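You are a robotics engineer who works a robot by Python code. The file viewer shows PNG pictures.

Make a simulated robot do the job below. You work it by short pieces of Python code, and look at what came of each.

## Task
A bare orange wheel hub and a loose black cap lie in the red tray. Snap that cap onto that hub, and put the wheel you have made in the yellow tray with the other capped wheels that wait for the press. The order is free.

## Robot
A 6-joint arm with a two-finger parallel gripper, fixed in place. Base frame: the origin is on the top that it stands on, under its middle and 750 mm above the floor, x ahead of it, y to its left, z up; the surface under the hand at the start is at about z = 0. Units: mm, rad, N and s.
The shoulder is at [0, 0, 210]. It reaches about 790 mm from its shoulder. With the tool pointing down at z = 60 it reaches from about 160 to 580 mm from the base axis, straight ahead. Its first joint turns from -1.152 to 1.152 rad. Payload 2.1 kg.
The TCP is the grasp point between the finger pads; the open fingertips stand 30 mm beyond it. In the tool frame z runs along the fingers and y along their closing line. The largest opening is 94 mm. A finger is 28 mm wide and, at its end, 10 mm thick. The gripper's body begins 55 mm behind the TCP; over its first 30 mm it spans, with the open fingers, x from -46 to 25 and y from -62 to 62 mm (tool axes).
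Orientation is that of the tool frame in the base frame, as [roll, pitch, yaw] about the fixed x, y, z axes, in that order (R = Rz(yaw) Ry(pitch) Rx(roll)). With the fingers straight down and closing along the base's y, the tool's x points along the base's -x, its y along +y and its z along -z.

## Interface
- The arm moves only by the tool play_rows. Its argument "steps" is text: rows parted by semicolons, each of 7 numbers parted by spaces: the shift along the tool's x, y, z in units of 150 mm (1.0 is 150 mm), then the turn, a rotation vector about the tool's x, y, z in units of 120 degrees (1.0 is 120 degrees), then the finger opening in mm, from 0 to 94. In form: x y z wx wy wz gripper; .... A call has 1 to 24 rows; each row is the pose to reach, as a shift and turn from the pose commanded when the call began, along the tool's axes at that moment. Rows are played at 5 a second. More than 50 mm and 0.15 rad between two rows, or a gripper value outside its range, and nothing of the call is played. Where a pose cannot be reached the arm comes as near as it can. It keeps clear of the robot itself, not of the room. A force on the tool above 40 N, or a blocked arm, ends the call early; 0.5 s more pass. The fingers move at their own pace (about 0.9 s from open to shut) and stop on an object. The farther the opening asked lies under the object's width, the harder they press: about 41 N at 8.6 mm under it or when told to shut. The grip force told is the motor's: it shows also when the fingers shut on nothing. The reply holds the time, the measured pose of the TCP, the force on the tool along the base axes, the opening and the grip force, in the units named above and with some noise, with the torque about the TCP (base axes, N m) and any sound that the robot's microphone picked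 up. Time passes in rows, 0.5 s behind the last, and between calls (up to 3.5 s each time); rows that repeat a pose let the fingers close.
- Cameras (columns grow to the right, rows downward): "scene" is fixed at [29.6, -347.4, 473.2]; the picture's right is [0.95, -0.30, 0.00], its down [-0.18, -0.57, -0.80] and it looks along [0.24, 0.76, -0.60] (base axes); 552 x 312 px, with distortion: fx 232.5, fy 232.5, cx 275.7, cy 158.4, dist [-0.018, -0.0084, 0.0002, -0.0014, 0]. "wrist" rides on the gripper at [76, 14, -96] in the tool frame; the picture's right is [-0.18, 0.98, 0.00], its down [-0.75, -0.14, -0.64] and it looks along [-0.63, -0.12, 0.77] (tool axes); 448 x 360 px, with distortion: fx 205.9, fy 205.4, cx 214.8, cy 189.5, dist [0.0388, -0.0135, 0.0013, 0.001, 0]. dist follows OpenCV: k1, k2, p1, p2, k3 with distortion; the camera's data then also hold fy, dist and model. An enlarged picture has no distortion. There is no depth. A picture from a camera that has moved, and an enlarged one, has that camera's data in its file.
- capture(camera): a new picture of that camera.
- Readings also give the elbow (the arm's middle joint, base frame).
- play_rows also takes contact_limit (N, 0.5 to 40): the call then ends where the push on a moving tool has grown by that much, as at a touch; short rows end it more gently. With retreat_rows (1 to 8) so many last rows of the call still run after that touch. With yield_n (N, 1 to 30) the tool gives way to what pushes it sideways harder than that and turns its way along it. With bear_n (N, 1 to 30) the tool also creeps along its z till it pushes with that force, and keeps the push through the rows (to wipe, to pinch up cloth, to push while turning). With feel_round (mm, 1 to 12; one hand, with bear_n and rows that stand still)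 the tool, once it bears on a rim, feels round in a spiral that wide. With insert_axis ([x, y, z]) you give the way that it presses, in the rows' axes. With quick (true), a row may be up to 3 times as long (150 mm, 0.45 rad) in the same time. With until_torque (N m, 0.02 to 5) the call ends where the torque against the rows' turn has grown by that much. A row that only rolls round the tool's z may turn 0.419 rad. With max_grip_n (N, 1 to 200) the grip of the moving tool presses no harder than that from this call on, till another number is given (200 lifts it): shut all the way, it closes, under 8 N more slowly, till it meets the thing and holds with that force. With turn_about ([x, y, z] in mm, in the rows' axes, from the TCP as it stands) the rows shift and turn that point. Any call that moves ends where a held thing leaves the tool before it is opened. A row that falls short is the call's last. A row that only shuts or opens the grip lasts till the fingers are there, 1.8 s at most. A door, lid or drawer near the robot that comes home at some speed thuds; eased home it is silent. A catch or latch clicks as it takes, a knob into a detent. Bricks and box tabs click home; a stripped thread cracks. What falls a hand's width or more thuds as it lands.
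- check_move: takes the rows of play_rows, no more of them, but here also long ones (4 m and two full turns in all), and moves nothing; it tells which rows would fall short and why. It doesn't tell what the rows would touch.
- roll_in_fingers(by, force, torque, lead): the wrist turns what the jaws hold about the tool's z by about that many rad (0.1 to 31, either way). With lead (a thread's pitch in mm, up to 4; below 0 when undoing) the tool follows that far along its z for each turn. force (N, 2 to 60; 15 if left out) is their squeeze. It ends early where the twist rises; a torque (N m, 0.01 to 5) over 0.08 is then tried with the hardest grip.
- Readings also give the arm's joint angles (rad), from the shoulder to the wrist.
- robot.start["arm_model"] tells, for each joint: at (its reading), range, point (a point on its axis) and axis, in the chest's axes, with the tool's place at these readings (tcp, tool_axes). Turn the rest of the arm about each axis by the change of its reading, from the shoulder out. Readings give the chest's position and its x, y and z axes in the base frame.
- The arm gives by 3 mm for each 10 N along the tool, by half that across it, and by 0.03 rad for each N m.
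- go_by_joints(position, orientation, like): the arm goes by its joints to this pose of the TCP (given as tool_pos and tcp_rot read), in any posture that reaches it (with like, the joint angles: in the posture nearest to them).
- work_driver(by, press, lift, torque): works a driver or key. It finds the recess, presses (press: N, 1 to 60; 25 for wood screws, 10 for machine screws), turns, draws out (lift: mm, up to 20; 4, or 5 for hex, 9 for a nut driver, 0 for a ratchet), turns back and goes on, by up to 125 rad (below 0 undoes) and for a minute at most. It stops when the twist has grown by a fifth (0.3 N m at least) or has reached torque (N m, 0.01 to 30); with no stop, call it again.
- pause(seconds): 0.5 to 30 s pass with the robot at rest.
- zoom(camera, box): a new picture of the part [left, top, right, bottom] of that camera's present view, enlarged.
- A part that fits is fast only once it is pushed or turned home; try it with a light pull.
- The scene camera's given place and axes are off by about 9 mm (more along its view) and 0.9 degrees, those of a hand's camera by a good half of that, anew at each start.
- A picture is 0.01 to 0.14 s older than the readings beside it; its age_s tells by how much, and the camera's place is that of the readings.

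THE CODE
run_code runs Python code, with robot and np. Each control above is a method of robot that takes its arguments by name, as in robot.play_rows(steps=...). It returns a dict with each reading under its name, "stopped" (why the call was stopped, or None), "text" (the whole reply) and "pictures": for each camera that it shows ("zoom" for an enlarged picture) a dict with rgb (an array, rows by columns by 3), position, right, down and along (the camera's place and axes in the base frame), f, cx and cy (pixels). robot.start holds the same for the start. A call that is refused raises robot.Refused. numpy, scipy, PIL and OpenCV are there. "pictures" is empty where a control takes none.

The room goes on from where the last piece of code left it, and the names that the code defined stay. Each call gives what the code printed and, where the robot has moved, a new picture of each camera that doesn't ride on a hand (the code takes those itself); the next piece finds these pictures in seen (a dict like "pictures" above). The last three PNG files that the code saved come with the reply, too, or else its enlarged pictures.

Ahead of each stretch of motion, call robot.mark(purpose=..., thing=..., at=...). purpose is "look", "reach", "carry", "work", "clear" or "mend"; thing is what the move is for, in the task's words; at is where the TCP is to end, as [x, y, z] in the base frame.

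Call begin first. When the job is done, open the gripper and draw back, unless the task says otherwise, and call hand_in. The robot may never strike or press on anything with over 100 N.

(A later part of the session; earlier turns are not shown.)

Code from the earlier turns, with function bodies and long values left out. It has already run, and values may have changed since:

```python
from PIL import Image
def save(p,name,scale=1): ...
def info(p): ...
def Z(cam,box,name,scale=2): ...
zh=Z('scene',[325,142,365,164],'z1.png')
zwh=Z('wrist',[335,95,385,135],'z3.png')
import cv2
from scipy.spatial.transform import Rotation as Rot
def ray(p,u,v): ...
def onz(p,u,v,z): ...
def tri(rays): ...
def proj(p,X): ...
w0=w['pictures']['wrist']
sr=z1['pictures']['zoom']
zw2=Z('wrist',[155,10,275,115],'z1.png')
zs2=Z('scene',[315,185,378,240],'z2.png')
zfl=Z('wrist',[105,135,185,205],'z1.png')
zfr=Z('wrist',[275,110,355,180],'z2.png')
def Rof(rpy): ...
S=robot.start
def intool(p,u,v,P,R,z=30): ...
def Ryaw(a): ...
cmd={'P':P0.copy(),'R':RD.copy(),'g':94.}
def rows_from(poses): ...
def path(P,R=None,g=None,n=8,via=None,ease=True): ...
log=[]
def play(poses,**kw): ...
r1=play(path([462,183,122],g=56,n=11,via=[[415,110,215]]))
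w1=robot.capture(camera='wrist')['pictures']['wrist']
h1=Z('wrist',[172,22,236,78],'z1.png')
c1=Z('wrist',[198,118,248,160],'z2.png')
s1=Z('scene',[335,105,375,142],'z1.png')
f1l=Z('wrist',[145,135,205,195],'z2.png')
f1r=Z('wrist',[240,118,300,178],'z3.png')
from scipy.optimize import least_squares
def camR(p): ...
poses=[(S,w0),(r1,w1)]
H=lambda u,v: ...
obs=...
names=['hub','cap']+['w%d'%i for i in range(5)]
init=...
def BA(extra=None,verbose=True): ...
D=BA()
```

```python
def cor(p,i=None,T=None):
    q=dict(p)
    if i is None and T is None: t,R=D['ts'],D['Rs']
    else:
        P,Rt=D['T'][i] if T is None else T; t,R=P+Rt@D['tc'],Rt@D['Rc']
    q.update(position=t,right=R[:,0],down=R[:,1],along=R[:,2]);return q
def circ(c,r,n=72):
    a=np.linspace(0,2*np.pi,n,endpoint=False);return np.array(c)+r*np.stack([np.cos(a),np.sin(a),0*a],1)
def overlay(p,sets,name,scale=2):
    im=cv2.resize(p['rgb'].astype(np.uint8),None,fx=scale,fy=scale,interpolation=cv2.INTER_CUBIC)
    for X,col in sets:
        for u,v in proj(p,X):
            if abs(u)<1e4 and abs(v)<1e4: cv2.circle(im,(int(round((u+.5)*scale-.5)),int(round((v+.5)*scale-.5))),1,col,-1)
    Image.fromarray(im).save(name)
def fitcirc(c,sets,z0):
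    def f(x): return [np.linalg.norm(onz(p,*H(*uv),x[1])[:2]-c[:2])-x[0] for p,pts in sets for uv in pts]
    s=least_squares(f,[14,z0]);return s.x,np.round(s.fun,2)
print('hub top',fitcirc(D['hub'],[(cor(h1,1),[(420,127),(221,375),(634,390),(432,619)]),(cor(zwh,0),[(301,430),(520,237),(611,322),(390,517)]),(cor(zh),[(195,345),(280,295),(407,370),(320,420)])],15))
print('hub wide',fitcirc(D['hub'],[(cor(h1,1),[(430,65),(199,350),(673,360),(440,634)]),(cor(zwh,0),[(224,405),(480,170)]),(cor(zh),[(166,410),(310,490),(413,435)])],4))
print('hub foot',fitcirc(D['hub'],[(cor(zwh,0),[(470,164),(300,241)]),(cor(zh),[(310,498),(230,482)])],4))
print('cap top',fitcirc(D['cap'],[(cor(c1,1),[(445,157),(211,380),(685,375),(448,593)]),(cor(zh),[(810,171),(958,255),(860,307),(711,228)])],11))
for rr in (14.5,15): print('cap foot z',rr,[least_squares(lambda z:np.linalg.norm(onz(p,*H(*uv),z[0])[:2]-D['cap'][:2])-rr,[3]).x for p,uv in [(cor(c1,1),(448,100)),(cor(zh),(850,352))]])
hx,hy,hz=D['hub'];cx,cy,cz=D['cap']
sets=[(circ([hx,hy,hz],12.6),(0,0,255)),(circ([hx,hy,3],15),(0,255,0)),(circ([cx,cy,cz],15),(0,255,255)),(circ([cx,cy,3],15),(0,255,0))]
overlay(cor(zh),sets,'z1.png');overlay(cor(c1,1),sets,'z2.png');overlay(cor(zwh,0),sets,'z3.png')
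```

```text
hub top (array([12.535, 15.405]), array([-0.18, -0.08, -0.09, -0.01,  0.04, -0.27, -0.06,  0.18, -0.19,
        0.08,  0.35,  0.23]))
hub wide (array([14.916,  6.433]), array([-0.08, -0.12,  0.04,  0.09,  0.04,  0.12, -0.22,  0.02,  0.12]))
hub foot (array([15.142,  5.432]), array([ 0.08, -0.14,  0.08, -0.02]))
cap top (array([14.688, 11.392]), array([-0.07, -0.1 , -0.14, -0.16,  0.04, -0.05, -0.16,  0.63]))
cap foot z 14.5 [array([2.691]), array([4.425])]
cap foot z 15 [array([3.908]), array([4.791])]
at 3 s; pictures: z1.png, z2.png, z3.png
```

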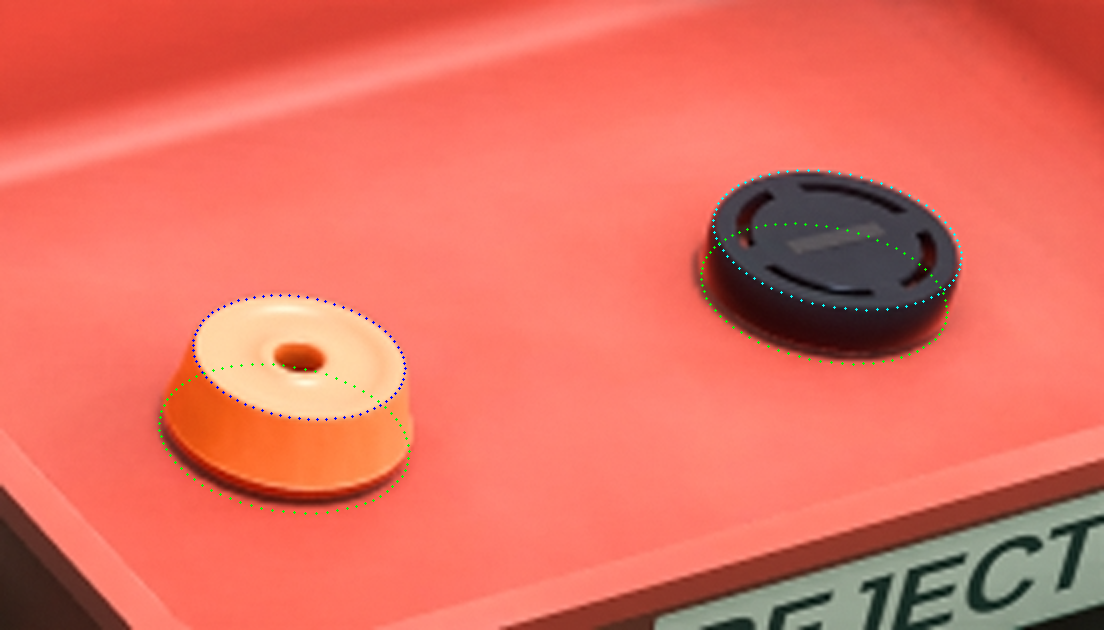

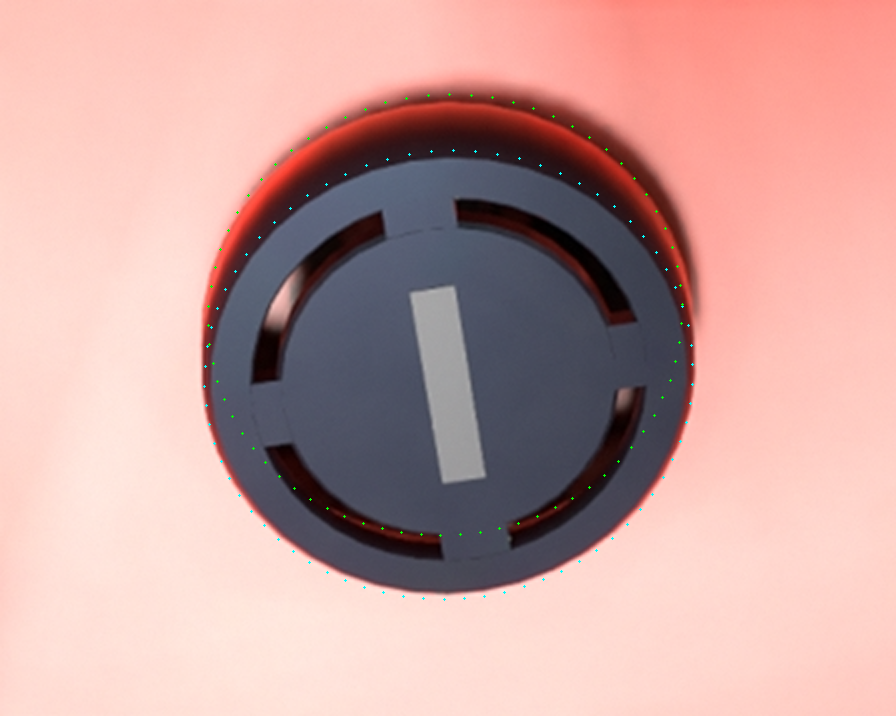

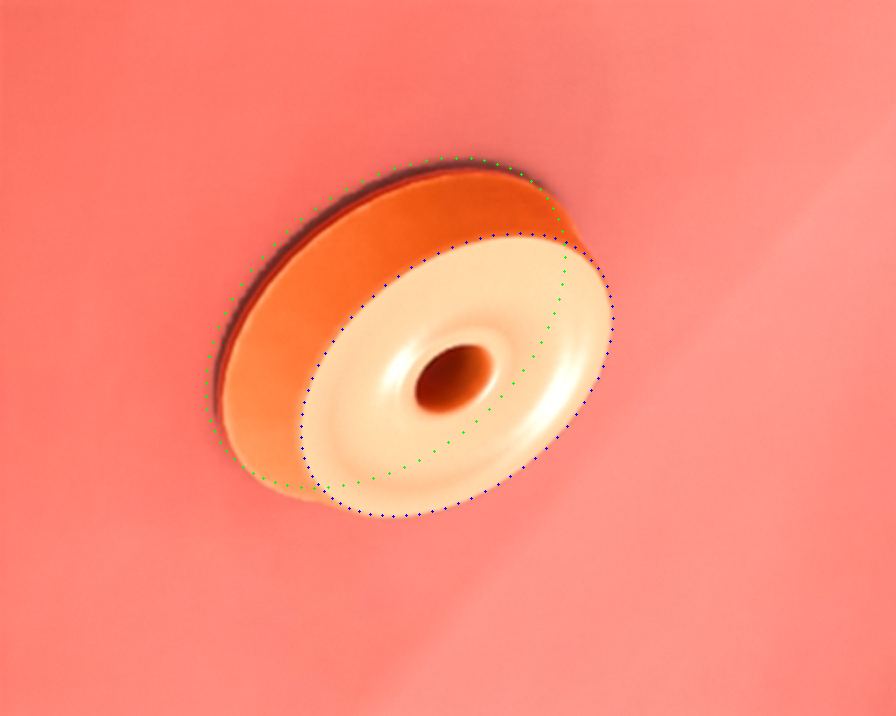

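```python
robot.mark(purpose='reach',thing='loose black cap',at=[492.7,182.1,35])
r2=play(path([492.9,182.6,50],g=44,n=7,via=[[490,182.6,95]]))
w2=robot.capture(camera='wrist')['pictures']['wrist']; info(w2)
def Tof(r,p):
    tc=np.mean([Rof(a['tcp_rot']).T@(b['position']-np.array(a['tool_pos'])) for a,b in poses],0)
    Rc=Rot.from_matrix([Rof(a['tcp_rot']).T@camR(b) for a,b in poses]).mean().as_matrix()
    R=camR(p)@Rc.T;return .5*(p['position']-R@tc)+.5*np.array(r['tool_pos']),R
T2=Tof(r2,w2);print(T2[0])
uv=proj(cor(w2,T=T2),[D['cap'],D['hub']]);print(uv)
save(w2,'w.png',2)
u,v=uv[0];c2=Z('wrist',[u-55,v-44,u+55,v+44],'z1.png')
u,v=uv[1];h2=Z('wrist',[u-55,0,u+55,88],'z2.png')
print((proj(cor(c2,T=T2),D['cap'])+.25)*2,(proj(cor(h2,T=T2),D['hub'])+.25)*2)
```

```text
time: 4.8
tool_pos: [491.8, 182.0, 49.9]
tcp_rot: [-3.141, 0.001, 3.139]
ft_force: [-0.6, -0.2, 0.6]
moment: [0.01, 0.0, 0.0]
gripper_width: 43.0
finger_force: 0.0
joint angles: [-0.354, 0.934, 0.0, 2.042, -0.002, 1.571, 0.36]
elbow: [188.2, 72.3, 363.5]
joints allow a turn about the tool's z of: [2.618, -3.316]
chest position: [-0.2, 0.3, 210.0]
chest axes: [[1.0, 0.0, 0.0], [0.0, 1.0, 0.0], [0.0, 0.0, 1.0]]
{'position': array([414.4, 197.2, 143.8]), 'right': array([ 0.189,  0.982, -0.002]), 'down': array([ 0.751, -0.143,  0.644]), 'along': array([ 0.632, -0.123, -0.765]), 'f': 205.9, 'cx': 214.8, 'cy': 189.5, 'fy': 205.4, 'dist': array([ 0.039, -0.013,  0.001,  0.001,  0.   ]), 'model': 'radial', 'age_s': 0.106, 'rgb': (360, 448, 3)}
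[492.326 181.801  49.532]
[[219.219 149.748]
 [178.259 -10.648]]
{'position': array([414.4, 197.2, 143.8]), 'right': array([ 0.189,  0.982, -0.002]), 'down': array([ 0.751, -0.143,  0.644]), 'along': array([ 0.632, -0.123, -0.765]), 'f': 840.4, 'cx': 206.4, 'cy': 341.3, 'age_s': 0.106, 'rgb': (358, 448, 3)}
{'position': array([414.4, 197.2, 143.8]), 'right': array([ 0.189,  0.982, -0.002]), 'down': array([ 0.751, -0.143,  0.644]), 'along': array([ 0.632, -0.123, -0.765]), 'f': 847.6, 'cx': 372.4, 'cy': 768.9, 'age_s': 0.106, 'rgb': (358, 448, 3)}
[[449.277 358.046]] [[449.293 -80.433]]
at 5 s; pictures: scene, w.png, z1.png, z2.png
```

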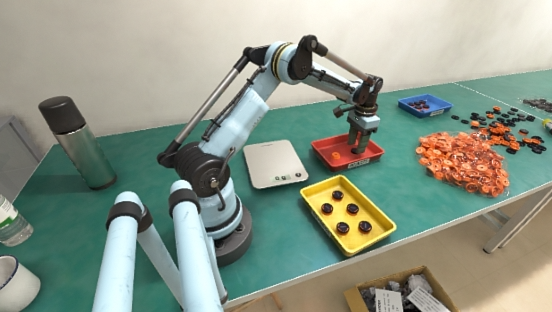

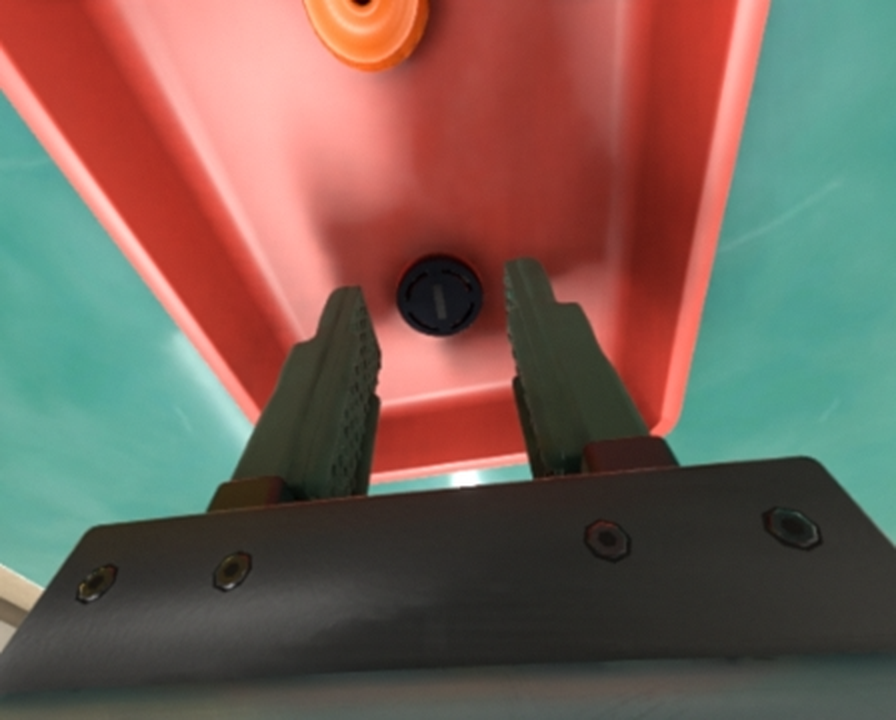

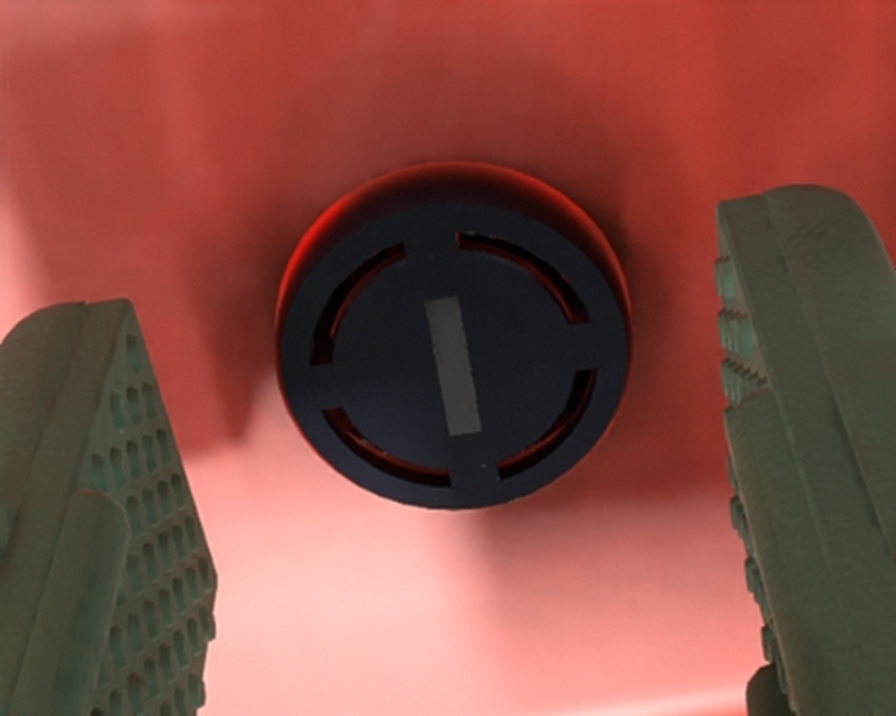

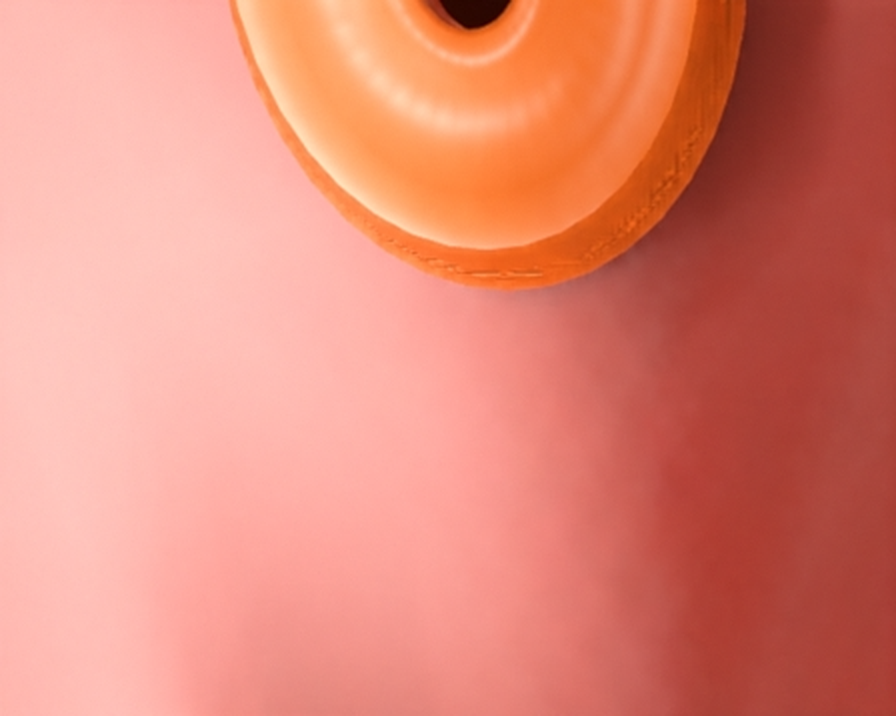

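```python
s2=Z('scene',[330,138,372,164],'z1.png')
poses.append((r2,w2))
obs+=[('w',2,c2,H(454,368),'cap',1),('w',2,c2,H(130,298),(1,-1),2),('w',2,c2,H(218,580),(-1,-1),2),('w',2,c2,H(716,202),(1,1),2)]
def ex(d):
    P,R=d['T'][2];q=dict(h2);Rr=R@d['Rc'];q.update(position=P+R@d['tc'],right=Rr[:,0],down=Rr[:,1],along=Rr[:,2])
    return [(np.linalg.norm(onz(q,*H(*uv),d['hub'][2])[:2]-d['hub'][:2])-12.5)/.15 for uv in [(238,5),(490,248),(696,5)]]
D=BA(ex);print(D['T'][2][0])
```

```text
{'position': array([  29.6, -347.4,  473.2]), 'right': array([ 0.952, -0.305,  0.   ]), 'down': array([-0.183, -0.573, -0.799]), 'along': array([ 0.244,  0.761, -0.602]), 'f': 2792.5, 'cx': -632.7, 'cy': 246.5, 'age_s': 0.09, 'rgb': (315, 552, 3)}
cost 17.839139343433175 n 48
wrist [-8.973 -4.972  7.18  -0.001  0.004 -0.009] [0.521 0.414 0.848 0.003 0.003 0.002] scene [-1.205 -1.142  8.364 -0.014  0.006  0.013] fg [13.657  0.832 29.961]
hub [413.565 178.133  14.961] [0.54  0.408 0.894]
cap [493.273 182.26   11.174] [0.582 0.423 0.944]
w0 [324.178  13.952  18.62 ] [0.74  0.591 2.003]
w1 [275.086 -17.857  18.606] [0.753 0.63  2.008]
w2 [336.437 -39.978  18.608] [0.846 0.622 2.004]
w3 [281.658 -82.518  18.604] [0.846 0.819 2.016]
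w4 [333.77  -96.641  18.645] [0.933 0.869 2.012]
[-0.3  0.1  0.3 -0.1 -0.  -0.1  0.1  0.3 -0.  -0.1 -0.3  0.4  0.1  0.2
  0.2 -0.2 -0.1 -0.1 -0.  -0.2 -0.1  0.  -0.2 -0.2 -0.2  0.1  0.1  0.3
  0.2 -0.1  0.2  0.1  0.1 -0.5  0.  -0.2  0.1  0.4 -0.2  0.3  0.1 -0.1
 -0.2  0.  -0.4  0.   0.1  0.6  0.2 -0.3  0.  -0.3  0.1 -0.   0.1 -0.1
 -0.2 -0.1  0.   0.2  0.  -0.1]
[[-0.12  -0.119 -0.197  0.001  0.    -0.   ]
 [ 0.526  0.222  0.076 -0.    -0.001  0.   ]
 [-0.401 -0.098  0.088  0.     0.    -0.   ]]
[491.749 181.77   49.742]
at 5 s; pictures: z1.png
```

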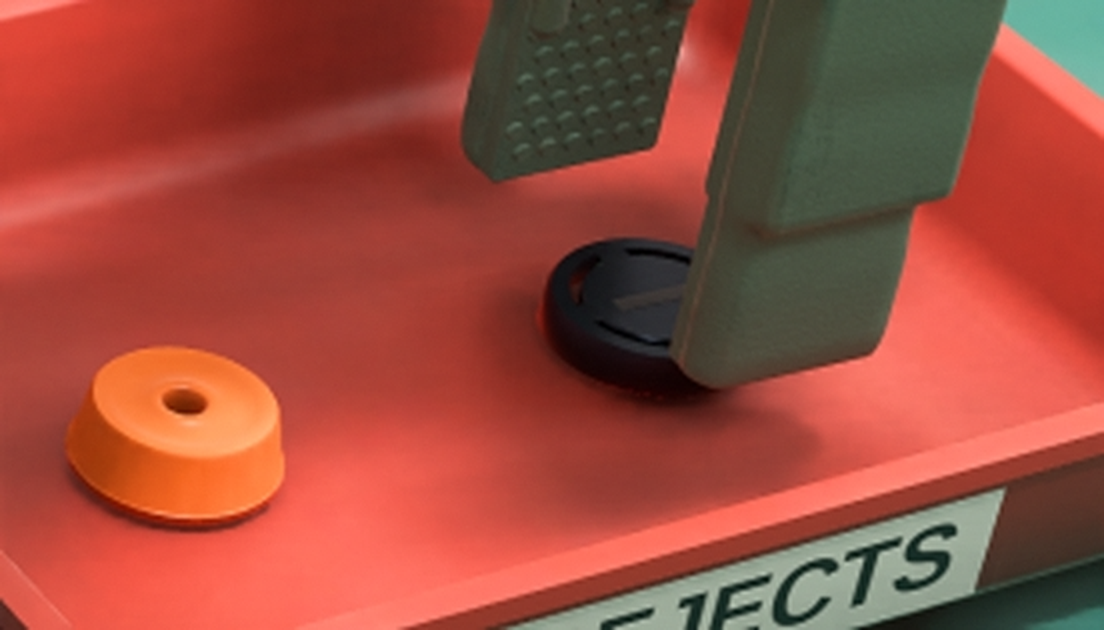

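```python
robot.mark(purpose='reach',thing='loose black cap',at=[493.3,182.3,35])
r3=play(path([494.0,183.0,34.8],g=44,n=4),contact_limit=4)
if not r3['stopped']:
    r4=play([(cmd['P'],cmd['R'],18)])
    w4=robot.capture(camera='wrist')['pictures']['wrist']
    c4=Z('wrist',[165,115,275,203],'z1.png')
    s4=Z('scene',[330,138,372,164],'z2.png')
```

```text
time: 6.1
tool_pos: [493.0, 181.7, 32.9]
tcp_rot: [-3.141, 0.001, 3.139]
ft_force: [-0.6, 0.3, 0.8]
moment: [0.01, -0.01, -0.01]
gripper_width: 43.0
finger_force: 0.2
joint angles: [-0.356, 0.969, 0.0, 2.079, -0.002, 1.571, 0.36]
elbow: [192.8, 73.3, 351.4]
joints allow a turn about the tool's z of: [2.618, -3.316]
chest position: [-0.2, 0.3, 210.0]
chest axes: [[1.0, 0.0, 0.0], [0.0, 1.0, 0.0], [0.0, 0.0, 1.0]]
time: 6.8
tool_pos: [493.0, 181.7, 33.0]
tcp_rot: [-3.141, 0.001, 3.139]
ft_force: [0.2, 0.1, 1.0]
mean force: [0.3, -0.35, 0.26]
moment: [0.03, 0.03, 0.0]
gripper_width: 29.0
finger_force: 41.2
joint angles: [-0.356, 0.969, 0.0, 2.079, -0.002, 1.571, 0.36]
elbow: [195.7, 74.4, 355.6]
joints allow a turn about the tool's z of: [2.618, -3.316]
chest position: [-0.2, 0.3, 210.0]
chest axes: [[1.0, 0.0, 0.0], [0.0, 1.0, 0.0], [0.0, 0.0, 1.0]]
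{'position': array([414.9, 196.8, 128.4]), 'right': array([ 0.186,  0.983, -0.002]), 'down': array([ 0.753, -0.141,  0.642]), 'along': array([ 0.631, -0.121, -0.766]), 'f': 839.6, 'cx': 203.0, 'cy': 303.2, 'age_s': 0.102, 'rgb': (358, 448, 3)}
{'position': array([  29.6, -347.4,  473.2]), 'right': array([ 0.952, -0.305,  0.   ]), 'down': array([-0.183, -0.573, -0.799]), 'along': array([ 0.244,  0.761, -0.602]), 'f': 2792.5, 'cx': -632.7, 'cy': 246.5, 'age_s': 0.086, 'rgb': (315, 552, 3)}
at 7 s; pictures: scene, z1.png, z2.png
```

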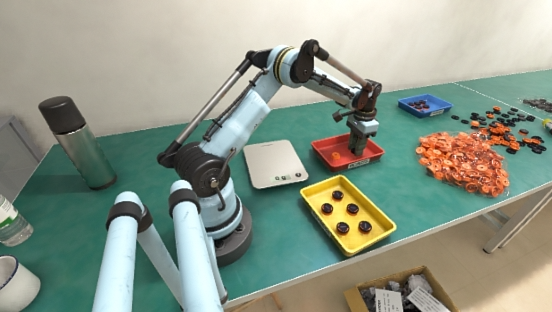

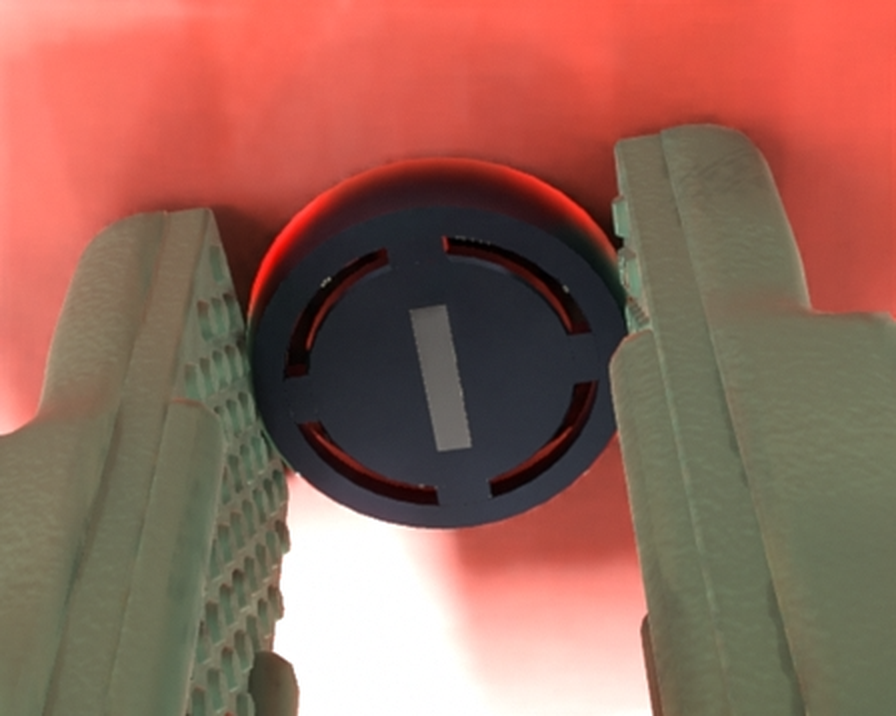

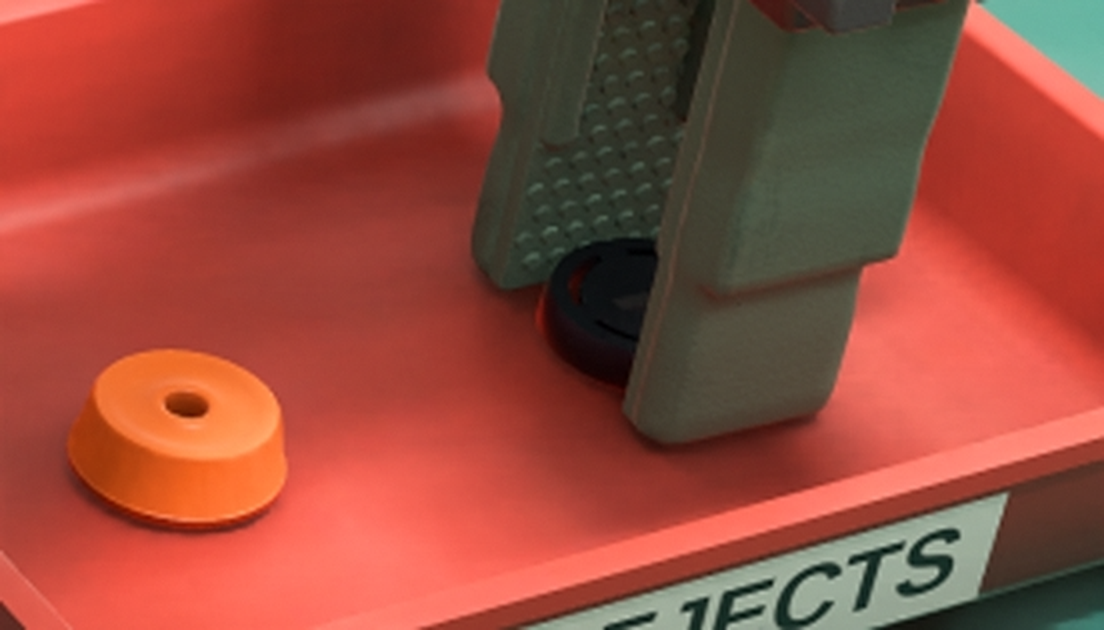

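```python
T4=Tof(r4,w4);print(T4[0])
q=cor(c4,T=T4);capw=onz(q,*H(440.5,380),D['cap'][2]);print('cap world',capw,'tool',T4[1].T@(capw-T4[0]))
tgt=cmd['P']+np.array([*(D['hub'][:2]-capw[:2]),17.0]);print(tgt)
robot.mark(purpose='carry',thing='black cap onto the orange hub',at=[413.5,178.1,45])
r5=play(path(tgt,g=18,n=9,via=[cmd['P']+[0,0,38],tgt+[5,0,24]]))
w5=robot.capture(camera='wrist')['pictures']['wrist']
c5=Z('wrist',[165,105,275,193],'z1.png')
s5=Z('scene',[318,142,356,166],'z2.png')
```

```text
[492.919 181.609  33.423]
cap world [492.664 181.624  11.174] tool [ 0.266  0.037 22.249]
[414.901 179.509  51.8  ]
time: 8.9
tool_pos: [412.6, 180.5, 50.8]
tcp_rot: [-3.141, 0.001, 3.139]
ft_force: [0.1, -0.3, -1.0]
moment: [-0.03, -0.01, 0.0]
gripper_width: 29.0
finger_force: 40.4
joint angles: [-0.414, 0.675, 0.0, 2.25, -0.002, 1.571, 0.419]
elbow: [143.2, 62.0, 403.1]
joints allow a turn about the tool's z of: [2.443, -3.316]
chest position: [-0.2, 0.3, 210.0]
chest axes: [[1.0, 0.0, 0.0], [0.0, 1.0, 0.0], [0.0, 0.0, 1.0]]
{'position': array([335.3, 196.2, 146.7]), 'right': array([ 0.187,  0.982, -0.003]), 'down': array([ 0.752, -0.142,  0.644]), 'along': array([ 0.632, -0.122, -0.765]), 'f': 840.4, 'cx': 202.9, 'cy': 344.0, 'age_s': 0.102, 'rgb': (358, 448, 3)}
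{'position': array([  29.6, -347.4,  473.2]), 'right': array([ 0.952, -0.305,  0.   ]), 'down': array([-0.183, -0.573, -0.799]), 'along': array([ 0.244,  0.761, -0.602]), 'f': 3031.2, 'cx': -525.5, 'cy': 215.0, 'age_s': 0.086, 'rgb': (315, 552, 3)}
at 9 s; pictures: scene, z1.png, z2.png
```

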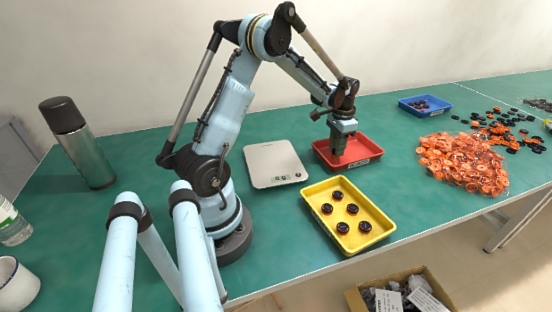

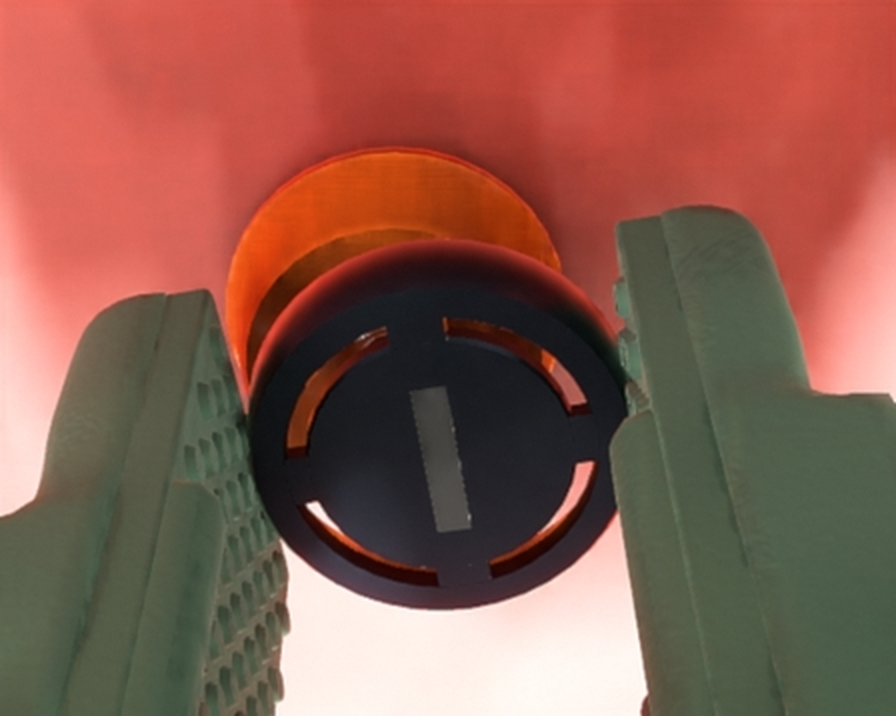

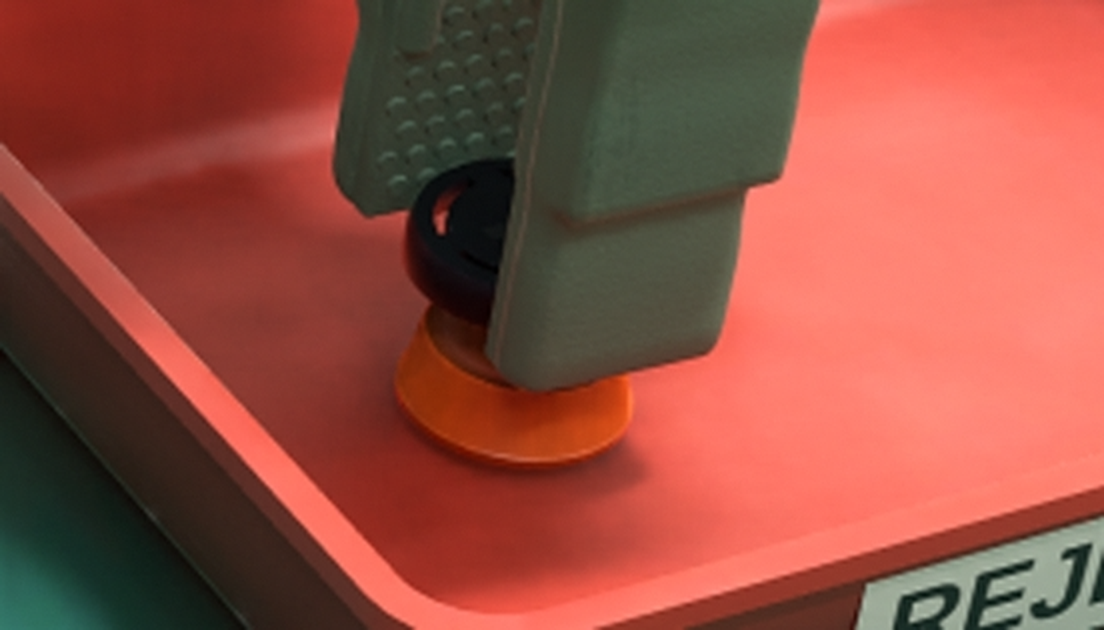

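```python
T5=Tof(r5,w5);print(T5[0])
cap_t=T4[1].T@(capw-T4[0]);cap5=T5[0]+T5[1]@cap_t;print('cap',cap5)
q=cor(c5,T=T5)
def fitc(q,pts,r,z,c0):
    s=least_squares(lambda c:[np.linalg.norm(onz(q,*H(*uv),z)[:2]-c)-r for uv in pts],c0[:2]);return s.x,np.round(s.fun,2)
hz=D['hub'][2]
print('wide',fitc(q,[(228,305),(245,237),(300,181),(395,151),(480,172),(540,225),(559,265)],14.92,hz-9,D['hub']))
print('top',fitc(q,[(247,345),(265,297),(310,253),(400,227),(445,231)],12.5,hz,D['hub']))
print('scene wide',fitc(cor(s5),[(397,385),(420,428),(470,455),(540,464),(600,449),(632,410)],14.92,hz-9,D['hub']))
print('scene finger',[onz(cor(s5),*H(*uv),T5[0][2]-30) for uv in [(369,219),(486,357)]], [T5[0]+T5[1]@np.array([13.66,s*15.3,30]) for s in (1,-1)])
print('scene finger at grasp',[onz(cor(s4),*H(*uv),T4[0][2]-30) for uv in [(503,291),(623,412)]], [T4[0]+T4[1]@np.array([13.66,s*15.3,30]) for s in (1,-1)])
hx,hy,hz=D['hub']
sets=[(circ([hx,hy,hz],12.5),(0,0,255)),(circ([hx,hy,hz-9],14.92),(0,255,0)),(circ(cap5,14.6),(0,255,255)),(circ(cap5-[0,0,7],15),(255,255,255))]
overlay(q,sets,'z1.png');overlay(cor(s5),sets,'z2.png')
```

```text
[412.989 180.63   51.543]
cap [412.771 180.634  29.293]
wide (array([412.392, 177.127]), array([-0.18, -0.03, -0.08,  0.17,  0.06, -0.09, -0.2 ]))
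top (array([412.189, 177.342]), array([ 0.12, -0.  , -0.13, -0.07,  0.16]))
scene wide (array([412.754, 176.517]), array([-0.32,  0.17,  0.22, -0.13, -0.26,  0.12]))
scene finger [array([401.554, 198.045,  21.543]), array([400.847, 166.977,  21.543])] [array([399.437, 195.922,  21.49 ]), array([399.352, 165.322,  21.537])]
scene finger at grasp [array([480.593, 199.429,   3.423]), array([480.381, 168.397,   3.423])] [array([479.296, 196.899,   3.401]), array([479.252, 166.299,   3.431])]
at 9 s; pictures: z1.png, z2.png
```

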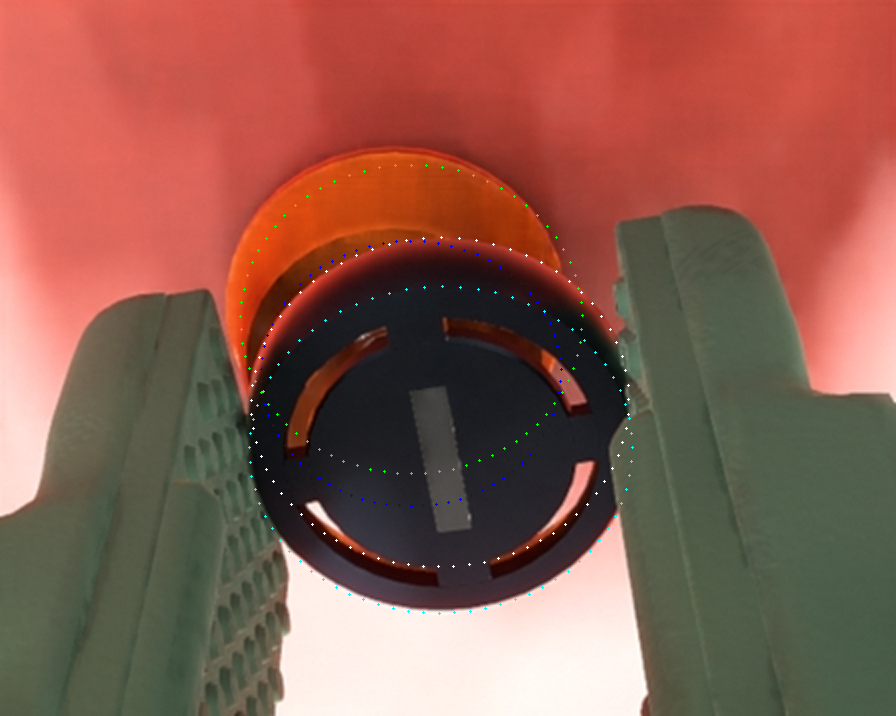

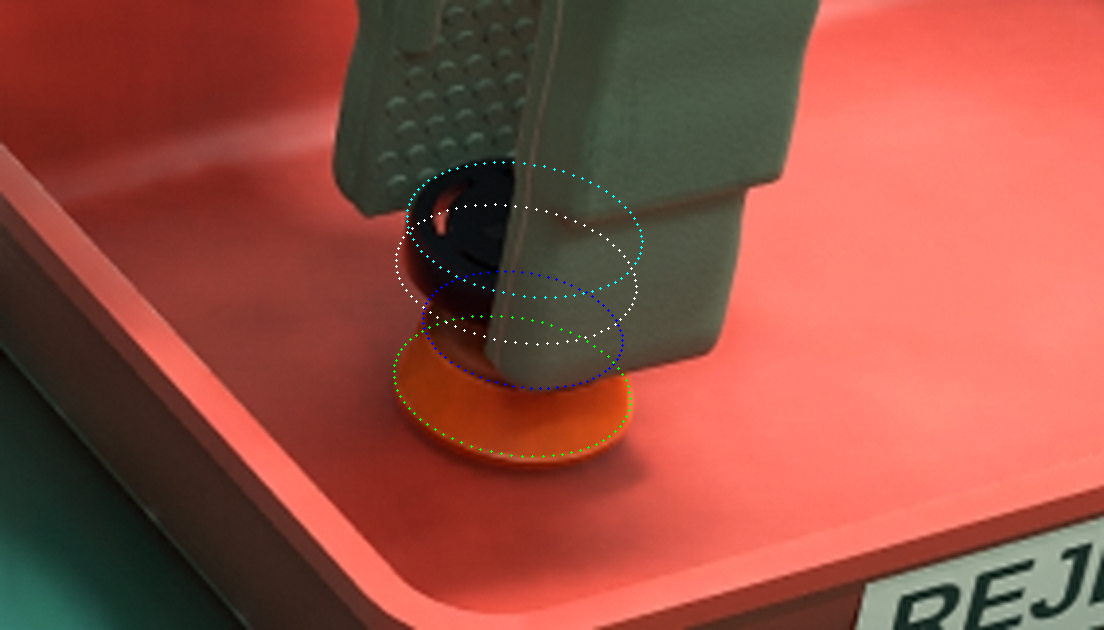

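```python
print('s2 hub',onz(cor(s2),*H(185.5,400),hz),'s4 hub',onz(cor(s4),*H(188,403),hz))
print('s2 wide',fitc(cor(s2),[(68,445),(110,495),(190,519),(250,507),(284,465)],14.92,hz-9,D['hub']))
s5b=Z('scene',[322,146,352,163],'z1.png')
c5b=Z('wrist',[183,115,253,171],'z2.png')
s5c=Z('scene',[325,142,365,164],'z3.png')
```

```text
s2 hub [413.758 178.031  14.961] s4 hub [413.731 177.305  14.961]
s2 wide (array([413.68 , 177.901]), array([-0.09, -0.2 ,  0.3 , -0.18, -0.13]))
{'position': array([  29.6, -347.4,  473.2]), 'right': array([ 0.952, -0.305,  0.   ]), 'down': array([-0.183, -0.573, -0.799]), 'along': array([ 0.244,  0.761, -0.602]), 'f': 3328.1, 'cx': -604.1, 'cy': 213.6, 'age_s': 0.086, 'rgb': (315, 552, 3)}
{'position': array([335.3, 196.2, 146.7]), 'right': array([ 0.187,  0.982, -0.003]), 'down': array([ 0.752, -0.142,  0.644]), 'along': array([ 0.632, -0.122, -0.765]), 'f': 1320.0, 'cx': 203.6, 'cy': 476.9, 'age_s': 0.102, 'rgb': (358, 448, 3)}
{'position': array([  29.6, -347.4,  473.2]), 'right': array([ 0.952, -0.305,  0.   ]), 'down': array([-0.183, -0.573, -0.799]), 'along': array([ 0.244,  0.761, -0.602]), 'f': 3180.3, 'cx': -676.0, 'cy': 231.4, 'age_s': 0.086, 'rgb': (315, 552, 3)}
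at 9 s; pictures: z1.png, z2.png, z3.png
```

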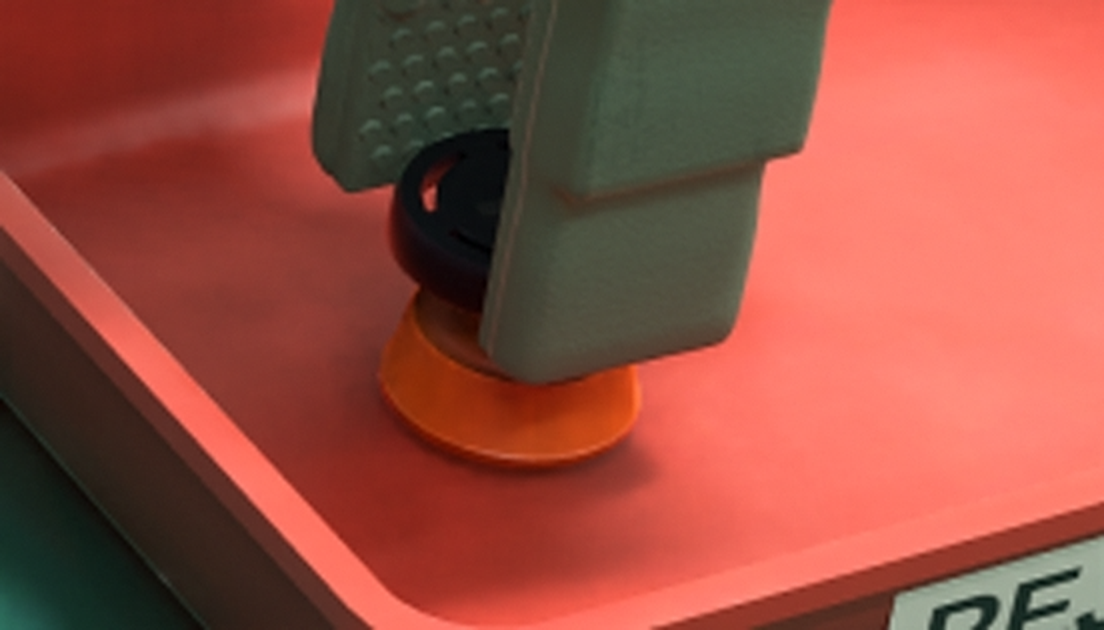

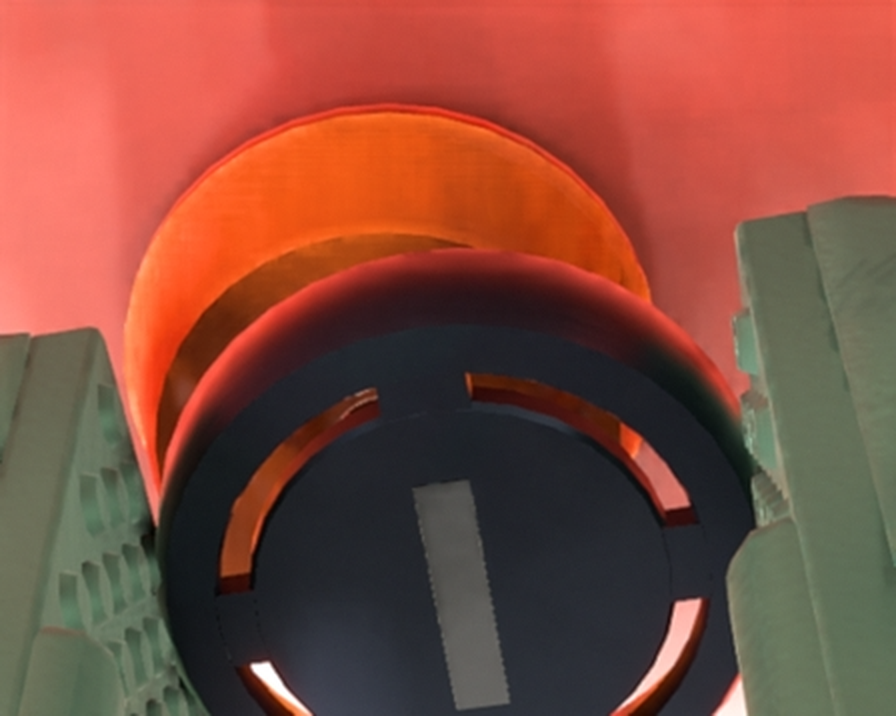

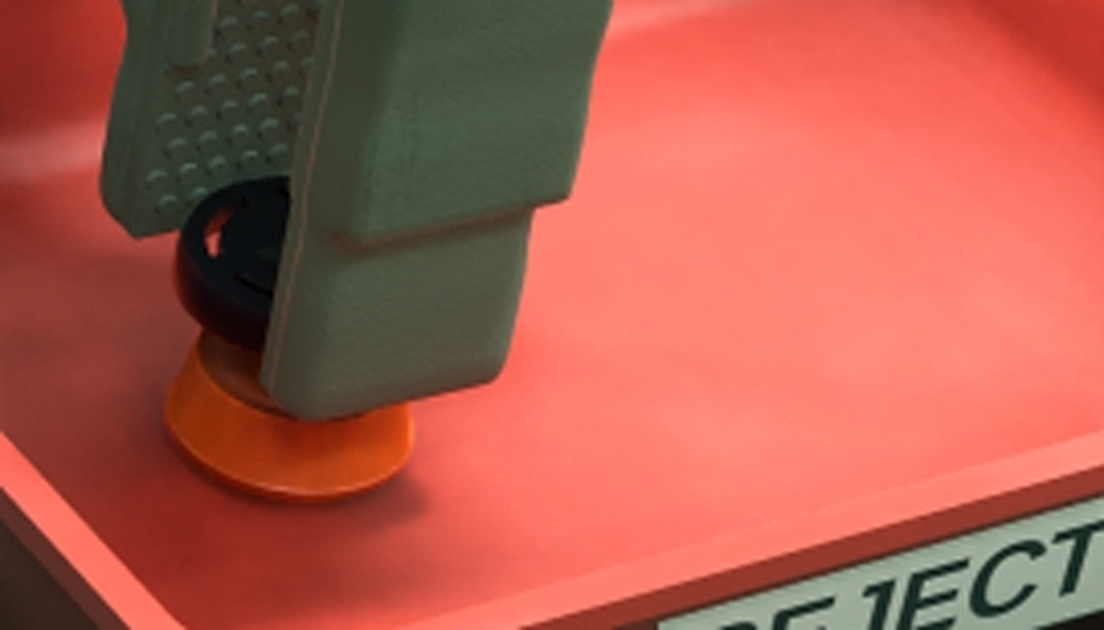

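```python
robot.mark(purpose='carry',thing='black cap onto the orange hub',at=[412.5,177.2,46])
r6=play(path(cmd['P']+[-0.4,-3.2,-5.0],g=18,n=3),contact_limit=4)
w6=robot.capture(camera='wrist')['pictures']['wrist'];T6=Tof(r6,w6);print(T6[0])
c6=Z('wrist',[183,115,253,171],'z1.png')
s6=Z('scene',[322,146,352,163],'z2.png')
def showfit(c,T,name):
    cp=T[0]+T[1]@cap_t;print('cap',cp)
    sets=[(circ([cp[0],cp[1],hz],12.5),(0,0,255)),(circ([cp[0],cp[1],hz-9],14.92),(0,255,0)),(circ(cp,14.6),(0,255,255))]
    overlay(cor(c,T=T),sets,name)
showfit(c6,T6,'z3.png')
```

```text
time: 9.7
tool_pos: [413.4, 175.7, 46.2]
tcp_rot: [-3.141, 0.001, 3.139]
ft_force: [-0.2, 0.6, -0.4]
moment: [0.0, -0.03, 0.02]
gripper_width: 29.0
finger_force: 41.1
joint angles: [-0.403, 0.684, 0.0, 2.271, -0.002, 1.571, 0.407]
elbow: [144.5, 60.1, 402.8]
joints allow a turn about the tool's z of: [2.618, -3.316]
chest position: [-0.2, 0.3, 210.0]
chest axes: [[1.0, 0.0, 0.0], [0.0, 1.0, 0.0], [0.0, 0.0, 1.0]]
[413.771 176.173  46.022]
{'position': array([336.1, 192. , 140.3]), 'right': array([ 0.188,  0.982, -0.002]), 'down': array([ 0.752, -0.143,  0.643]), 'along': array([ 0.632, -0.122, -0.765]), 'f': 1320.0, 'cx': 203.6, 'cy': 476.9, 'age_s': 0.082, 'rgb': (358, 448, 3)}
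{'position': array([  29.7, -347.4,  473.2]), 'right': array([ 0.952, -0.305,  0.   ]), 'down': array([-0.183, -0.573, -0.799]), 'along': array([ 0.244,  0.761, -0.602]), 'f': 3328.1, 'cx': -604.1, 'cy': 213.6, 'age_s': 0.099, 'rgb': (315, 552, 3)}
cap [413.546 176.201  23.772]
at 10 s; pictures: scene, z1.png, z2.png, z3.png
```

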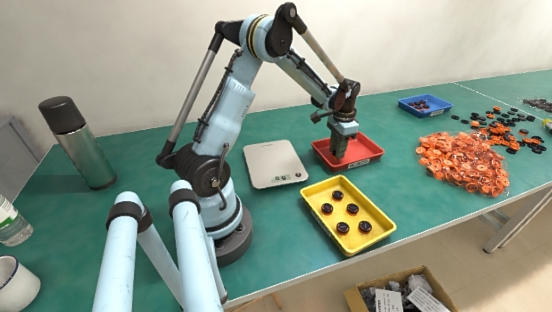

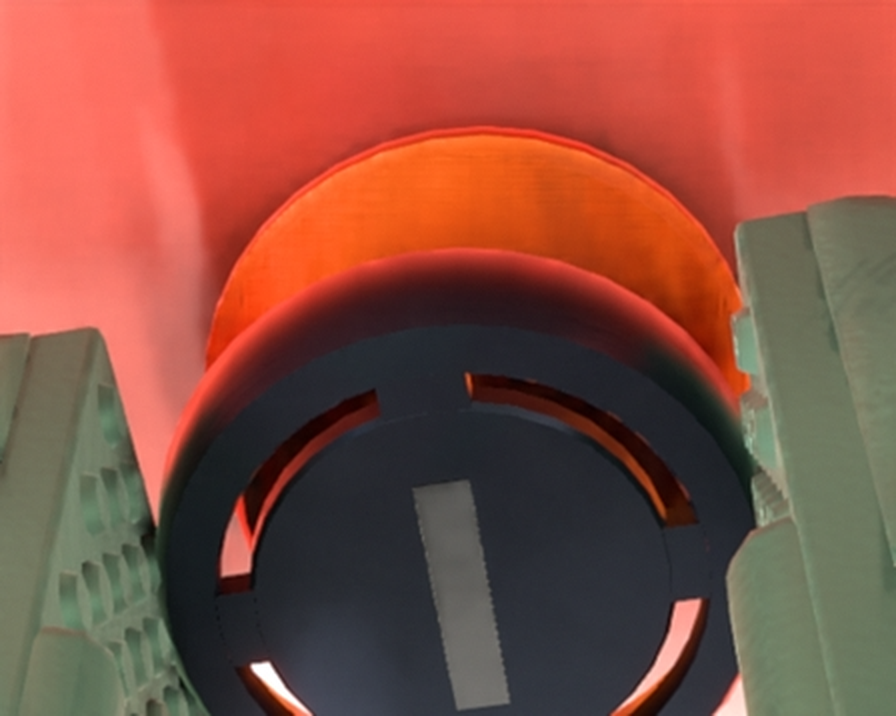

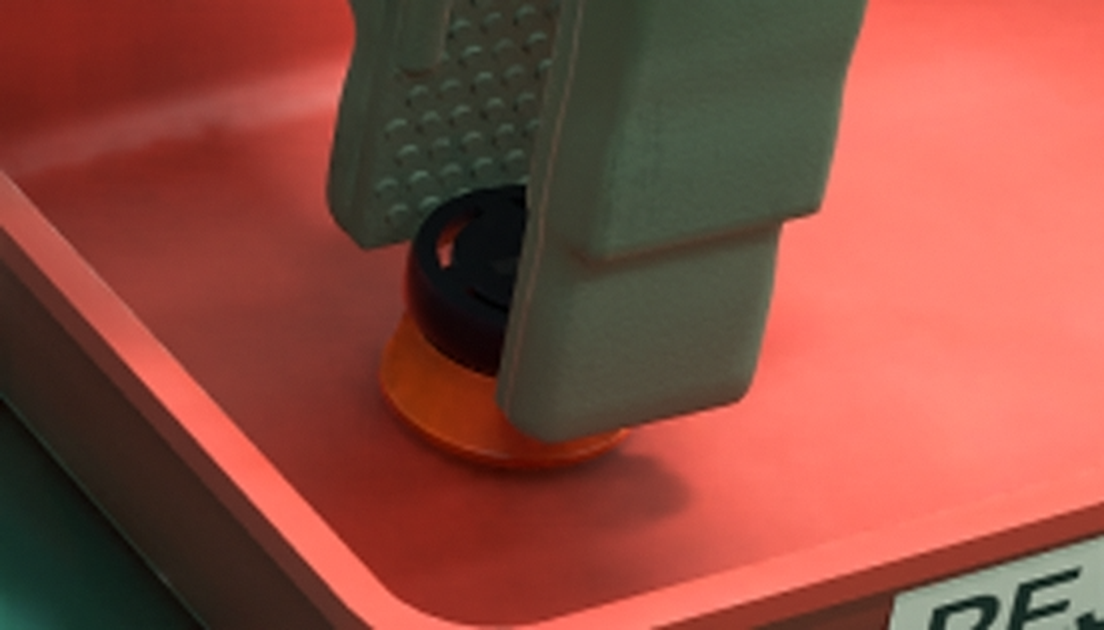

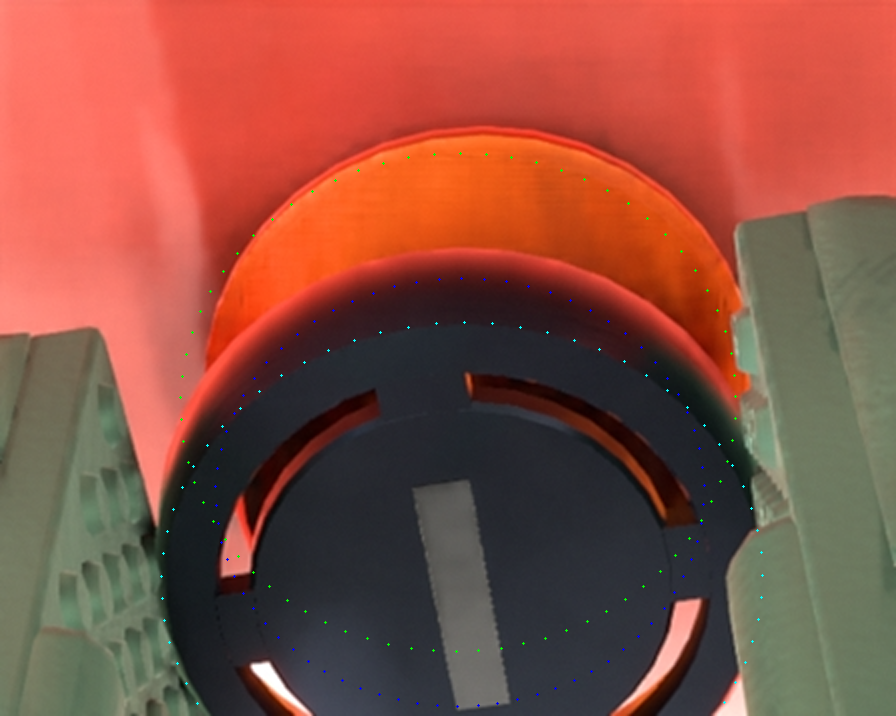

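```python
q=cor(c6,T=T6)
pts=[(208,365),(232,280),(290,204),(380,150),(480,134),(580,152),(670,203),(730,275)]
for dz in (0,-1,-2): print(dz,fitc(q,pts,14.92,hz-9+dz,D['hub']),onz(q,*H(462,597),23.77+dz))
print('scene hub',fitc(cor(s6),[(381,378),(405,424),(455,452),(520,463),(580,457),(620,437)],14.92,hz-9,D['hub']))
print('scene cap',fitc(cor(s6),[(515,184),(470,191),(432,212),(413,250),(430,292),(470,315),(500,325)],14.6,23.77,D['hub']))
for r,c in zip(log,[(462,183,122),(492.9,182.6,50),(494,183,34.8),(494,183,34.8),(414.9,179.5,51.8),(414.5,176.3,46.8)]): print(np.array(r['tool_pos'])-c,r['joint angles'])
```

```text
0 (array([412.873, 177.552]), array([-0.25, -0.09,  0.08,  0.18,  0.07, -0.07, -0.13, -0.11])) [413.522 176.247  23.77 ]
-1 (array([413.259, 177.48 ]), array([-0.18, -0.07,  0.07,  0.16,  0.05, -0.09, -0.11, -0.04])) [414.15  176.153  22.77 ]
-2 (array([413.646, 177.408]), array([-0.11, -0.04,  0.06,  0.13,  0.02, -0.1 , -0.09,  0.03])) [414.779 176.059  21.77 ]
scene hub (array([412.681, 176.734]), array([-0.4 ,  0.21,  0.26, -0.18, -0.17, -0.04]))
scene cap (array([414.107, 177.036]), array([ 0.39,  0.04, -0.39, -0.21,  0.57,  0.08, -0.18]))
[-0.1 -1.2  0.9] [-0.377, 0.693, 0.0, 1.911, -0.003, 1.569, 0.382]
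[-1.1 -0.6 -0.1] [-0.354, 0.934, 0.0, 2.042, -0.002, 1.571, 0.36]
[-1.  -1.3 -1.9] [-0.356, 0.969, 0.0, 2.079, -0.002, 1.571, 0.36]
[-1.  -1.3 -1.8] [-0.356, 0.969, 0.0, 2.079, -0.002, 1.571, 0.36]
[-2.3  1.  -1. ] [-0.414, 0.675, 0.0, 2.25, -0.002, 1.571, 0.419]
[-1.1 -0.6 -0.6] [-0.403, 0.684, 0.0, 2.271, -0.002, 1.571, 0.407]
at 10 s; pictures: none, as the robot has not moved
```

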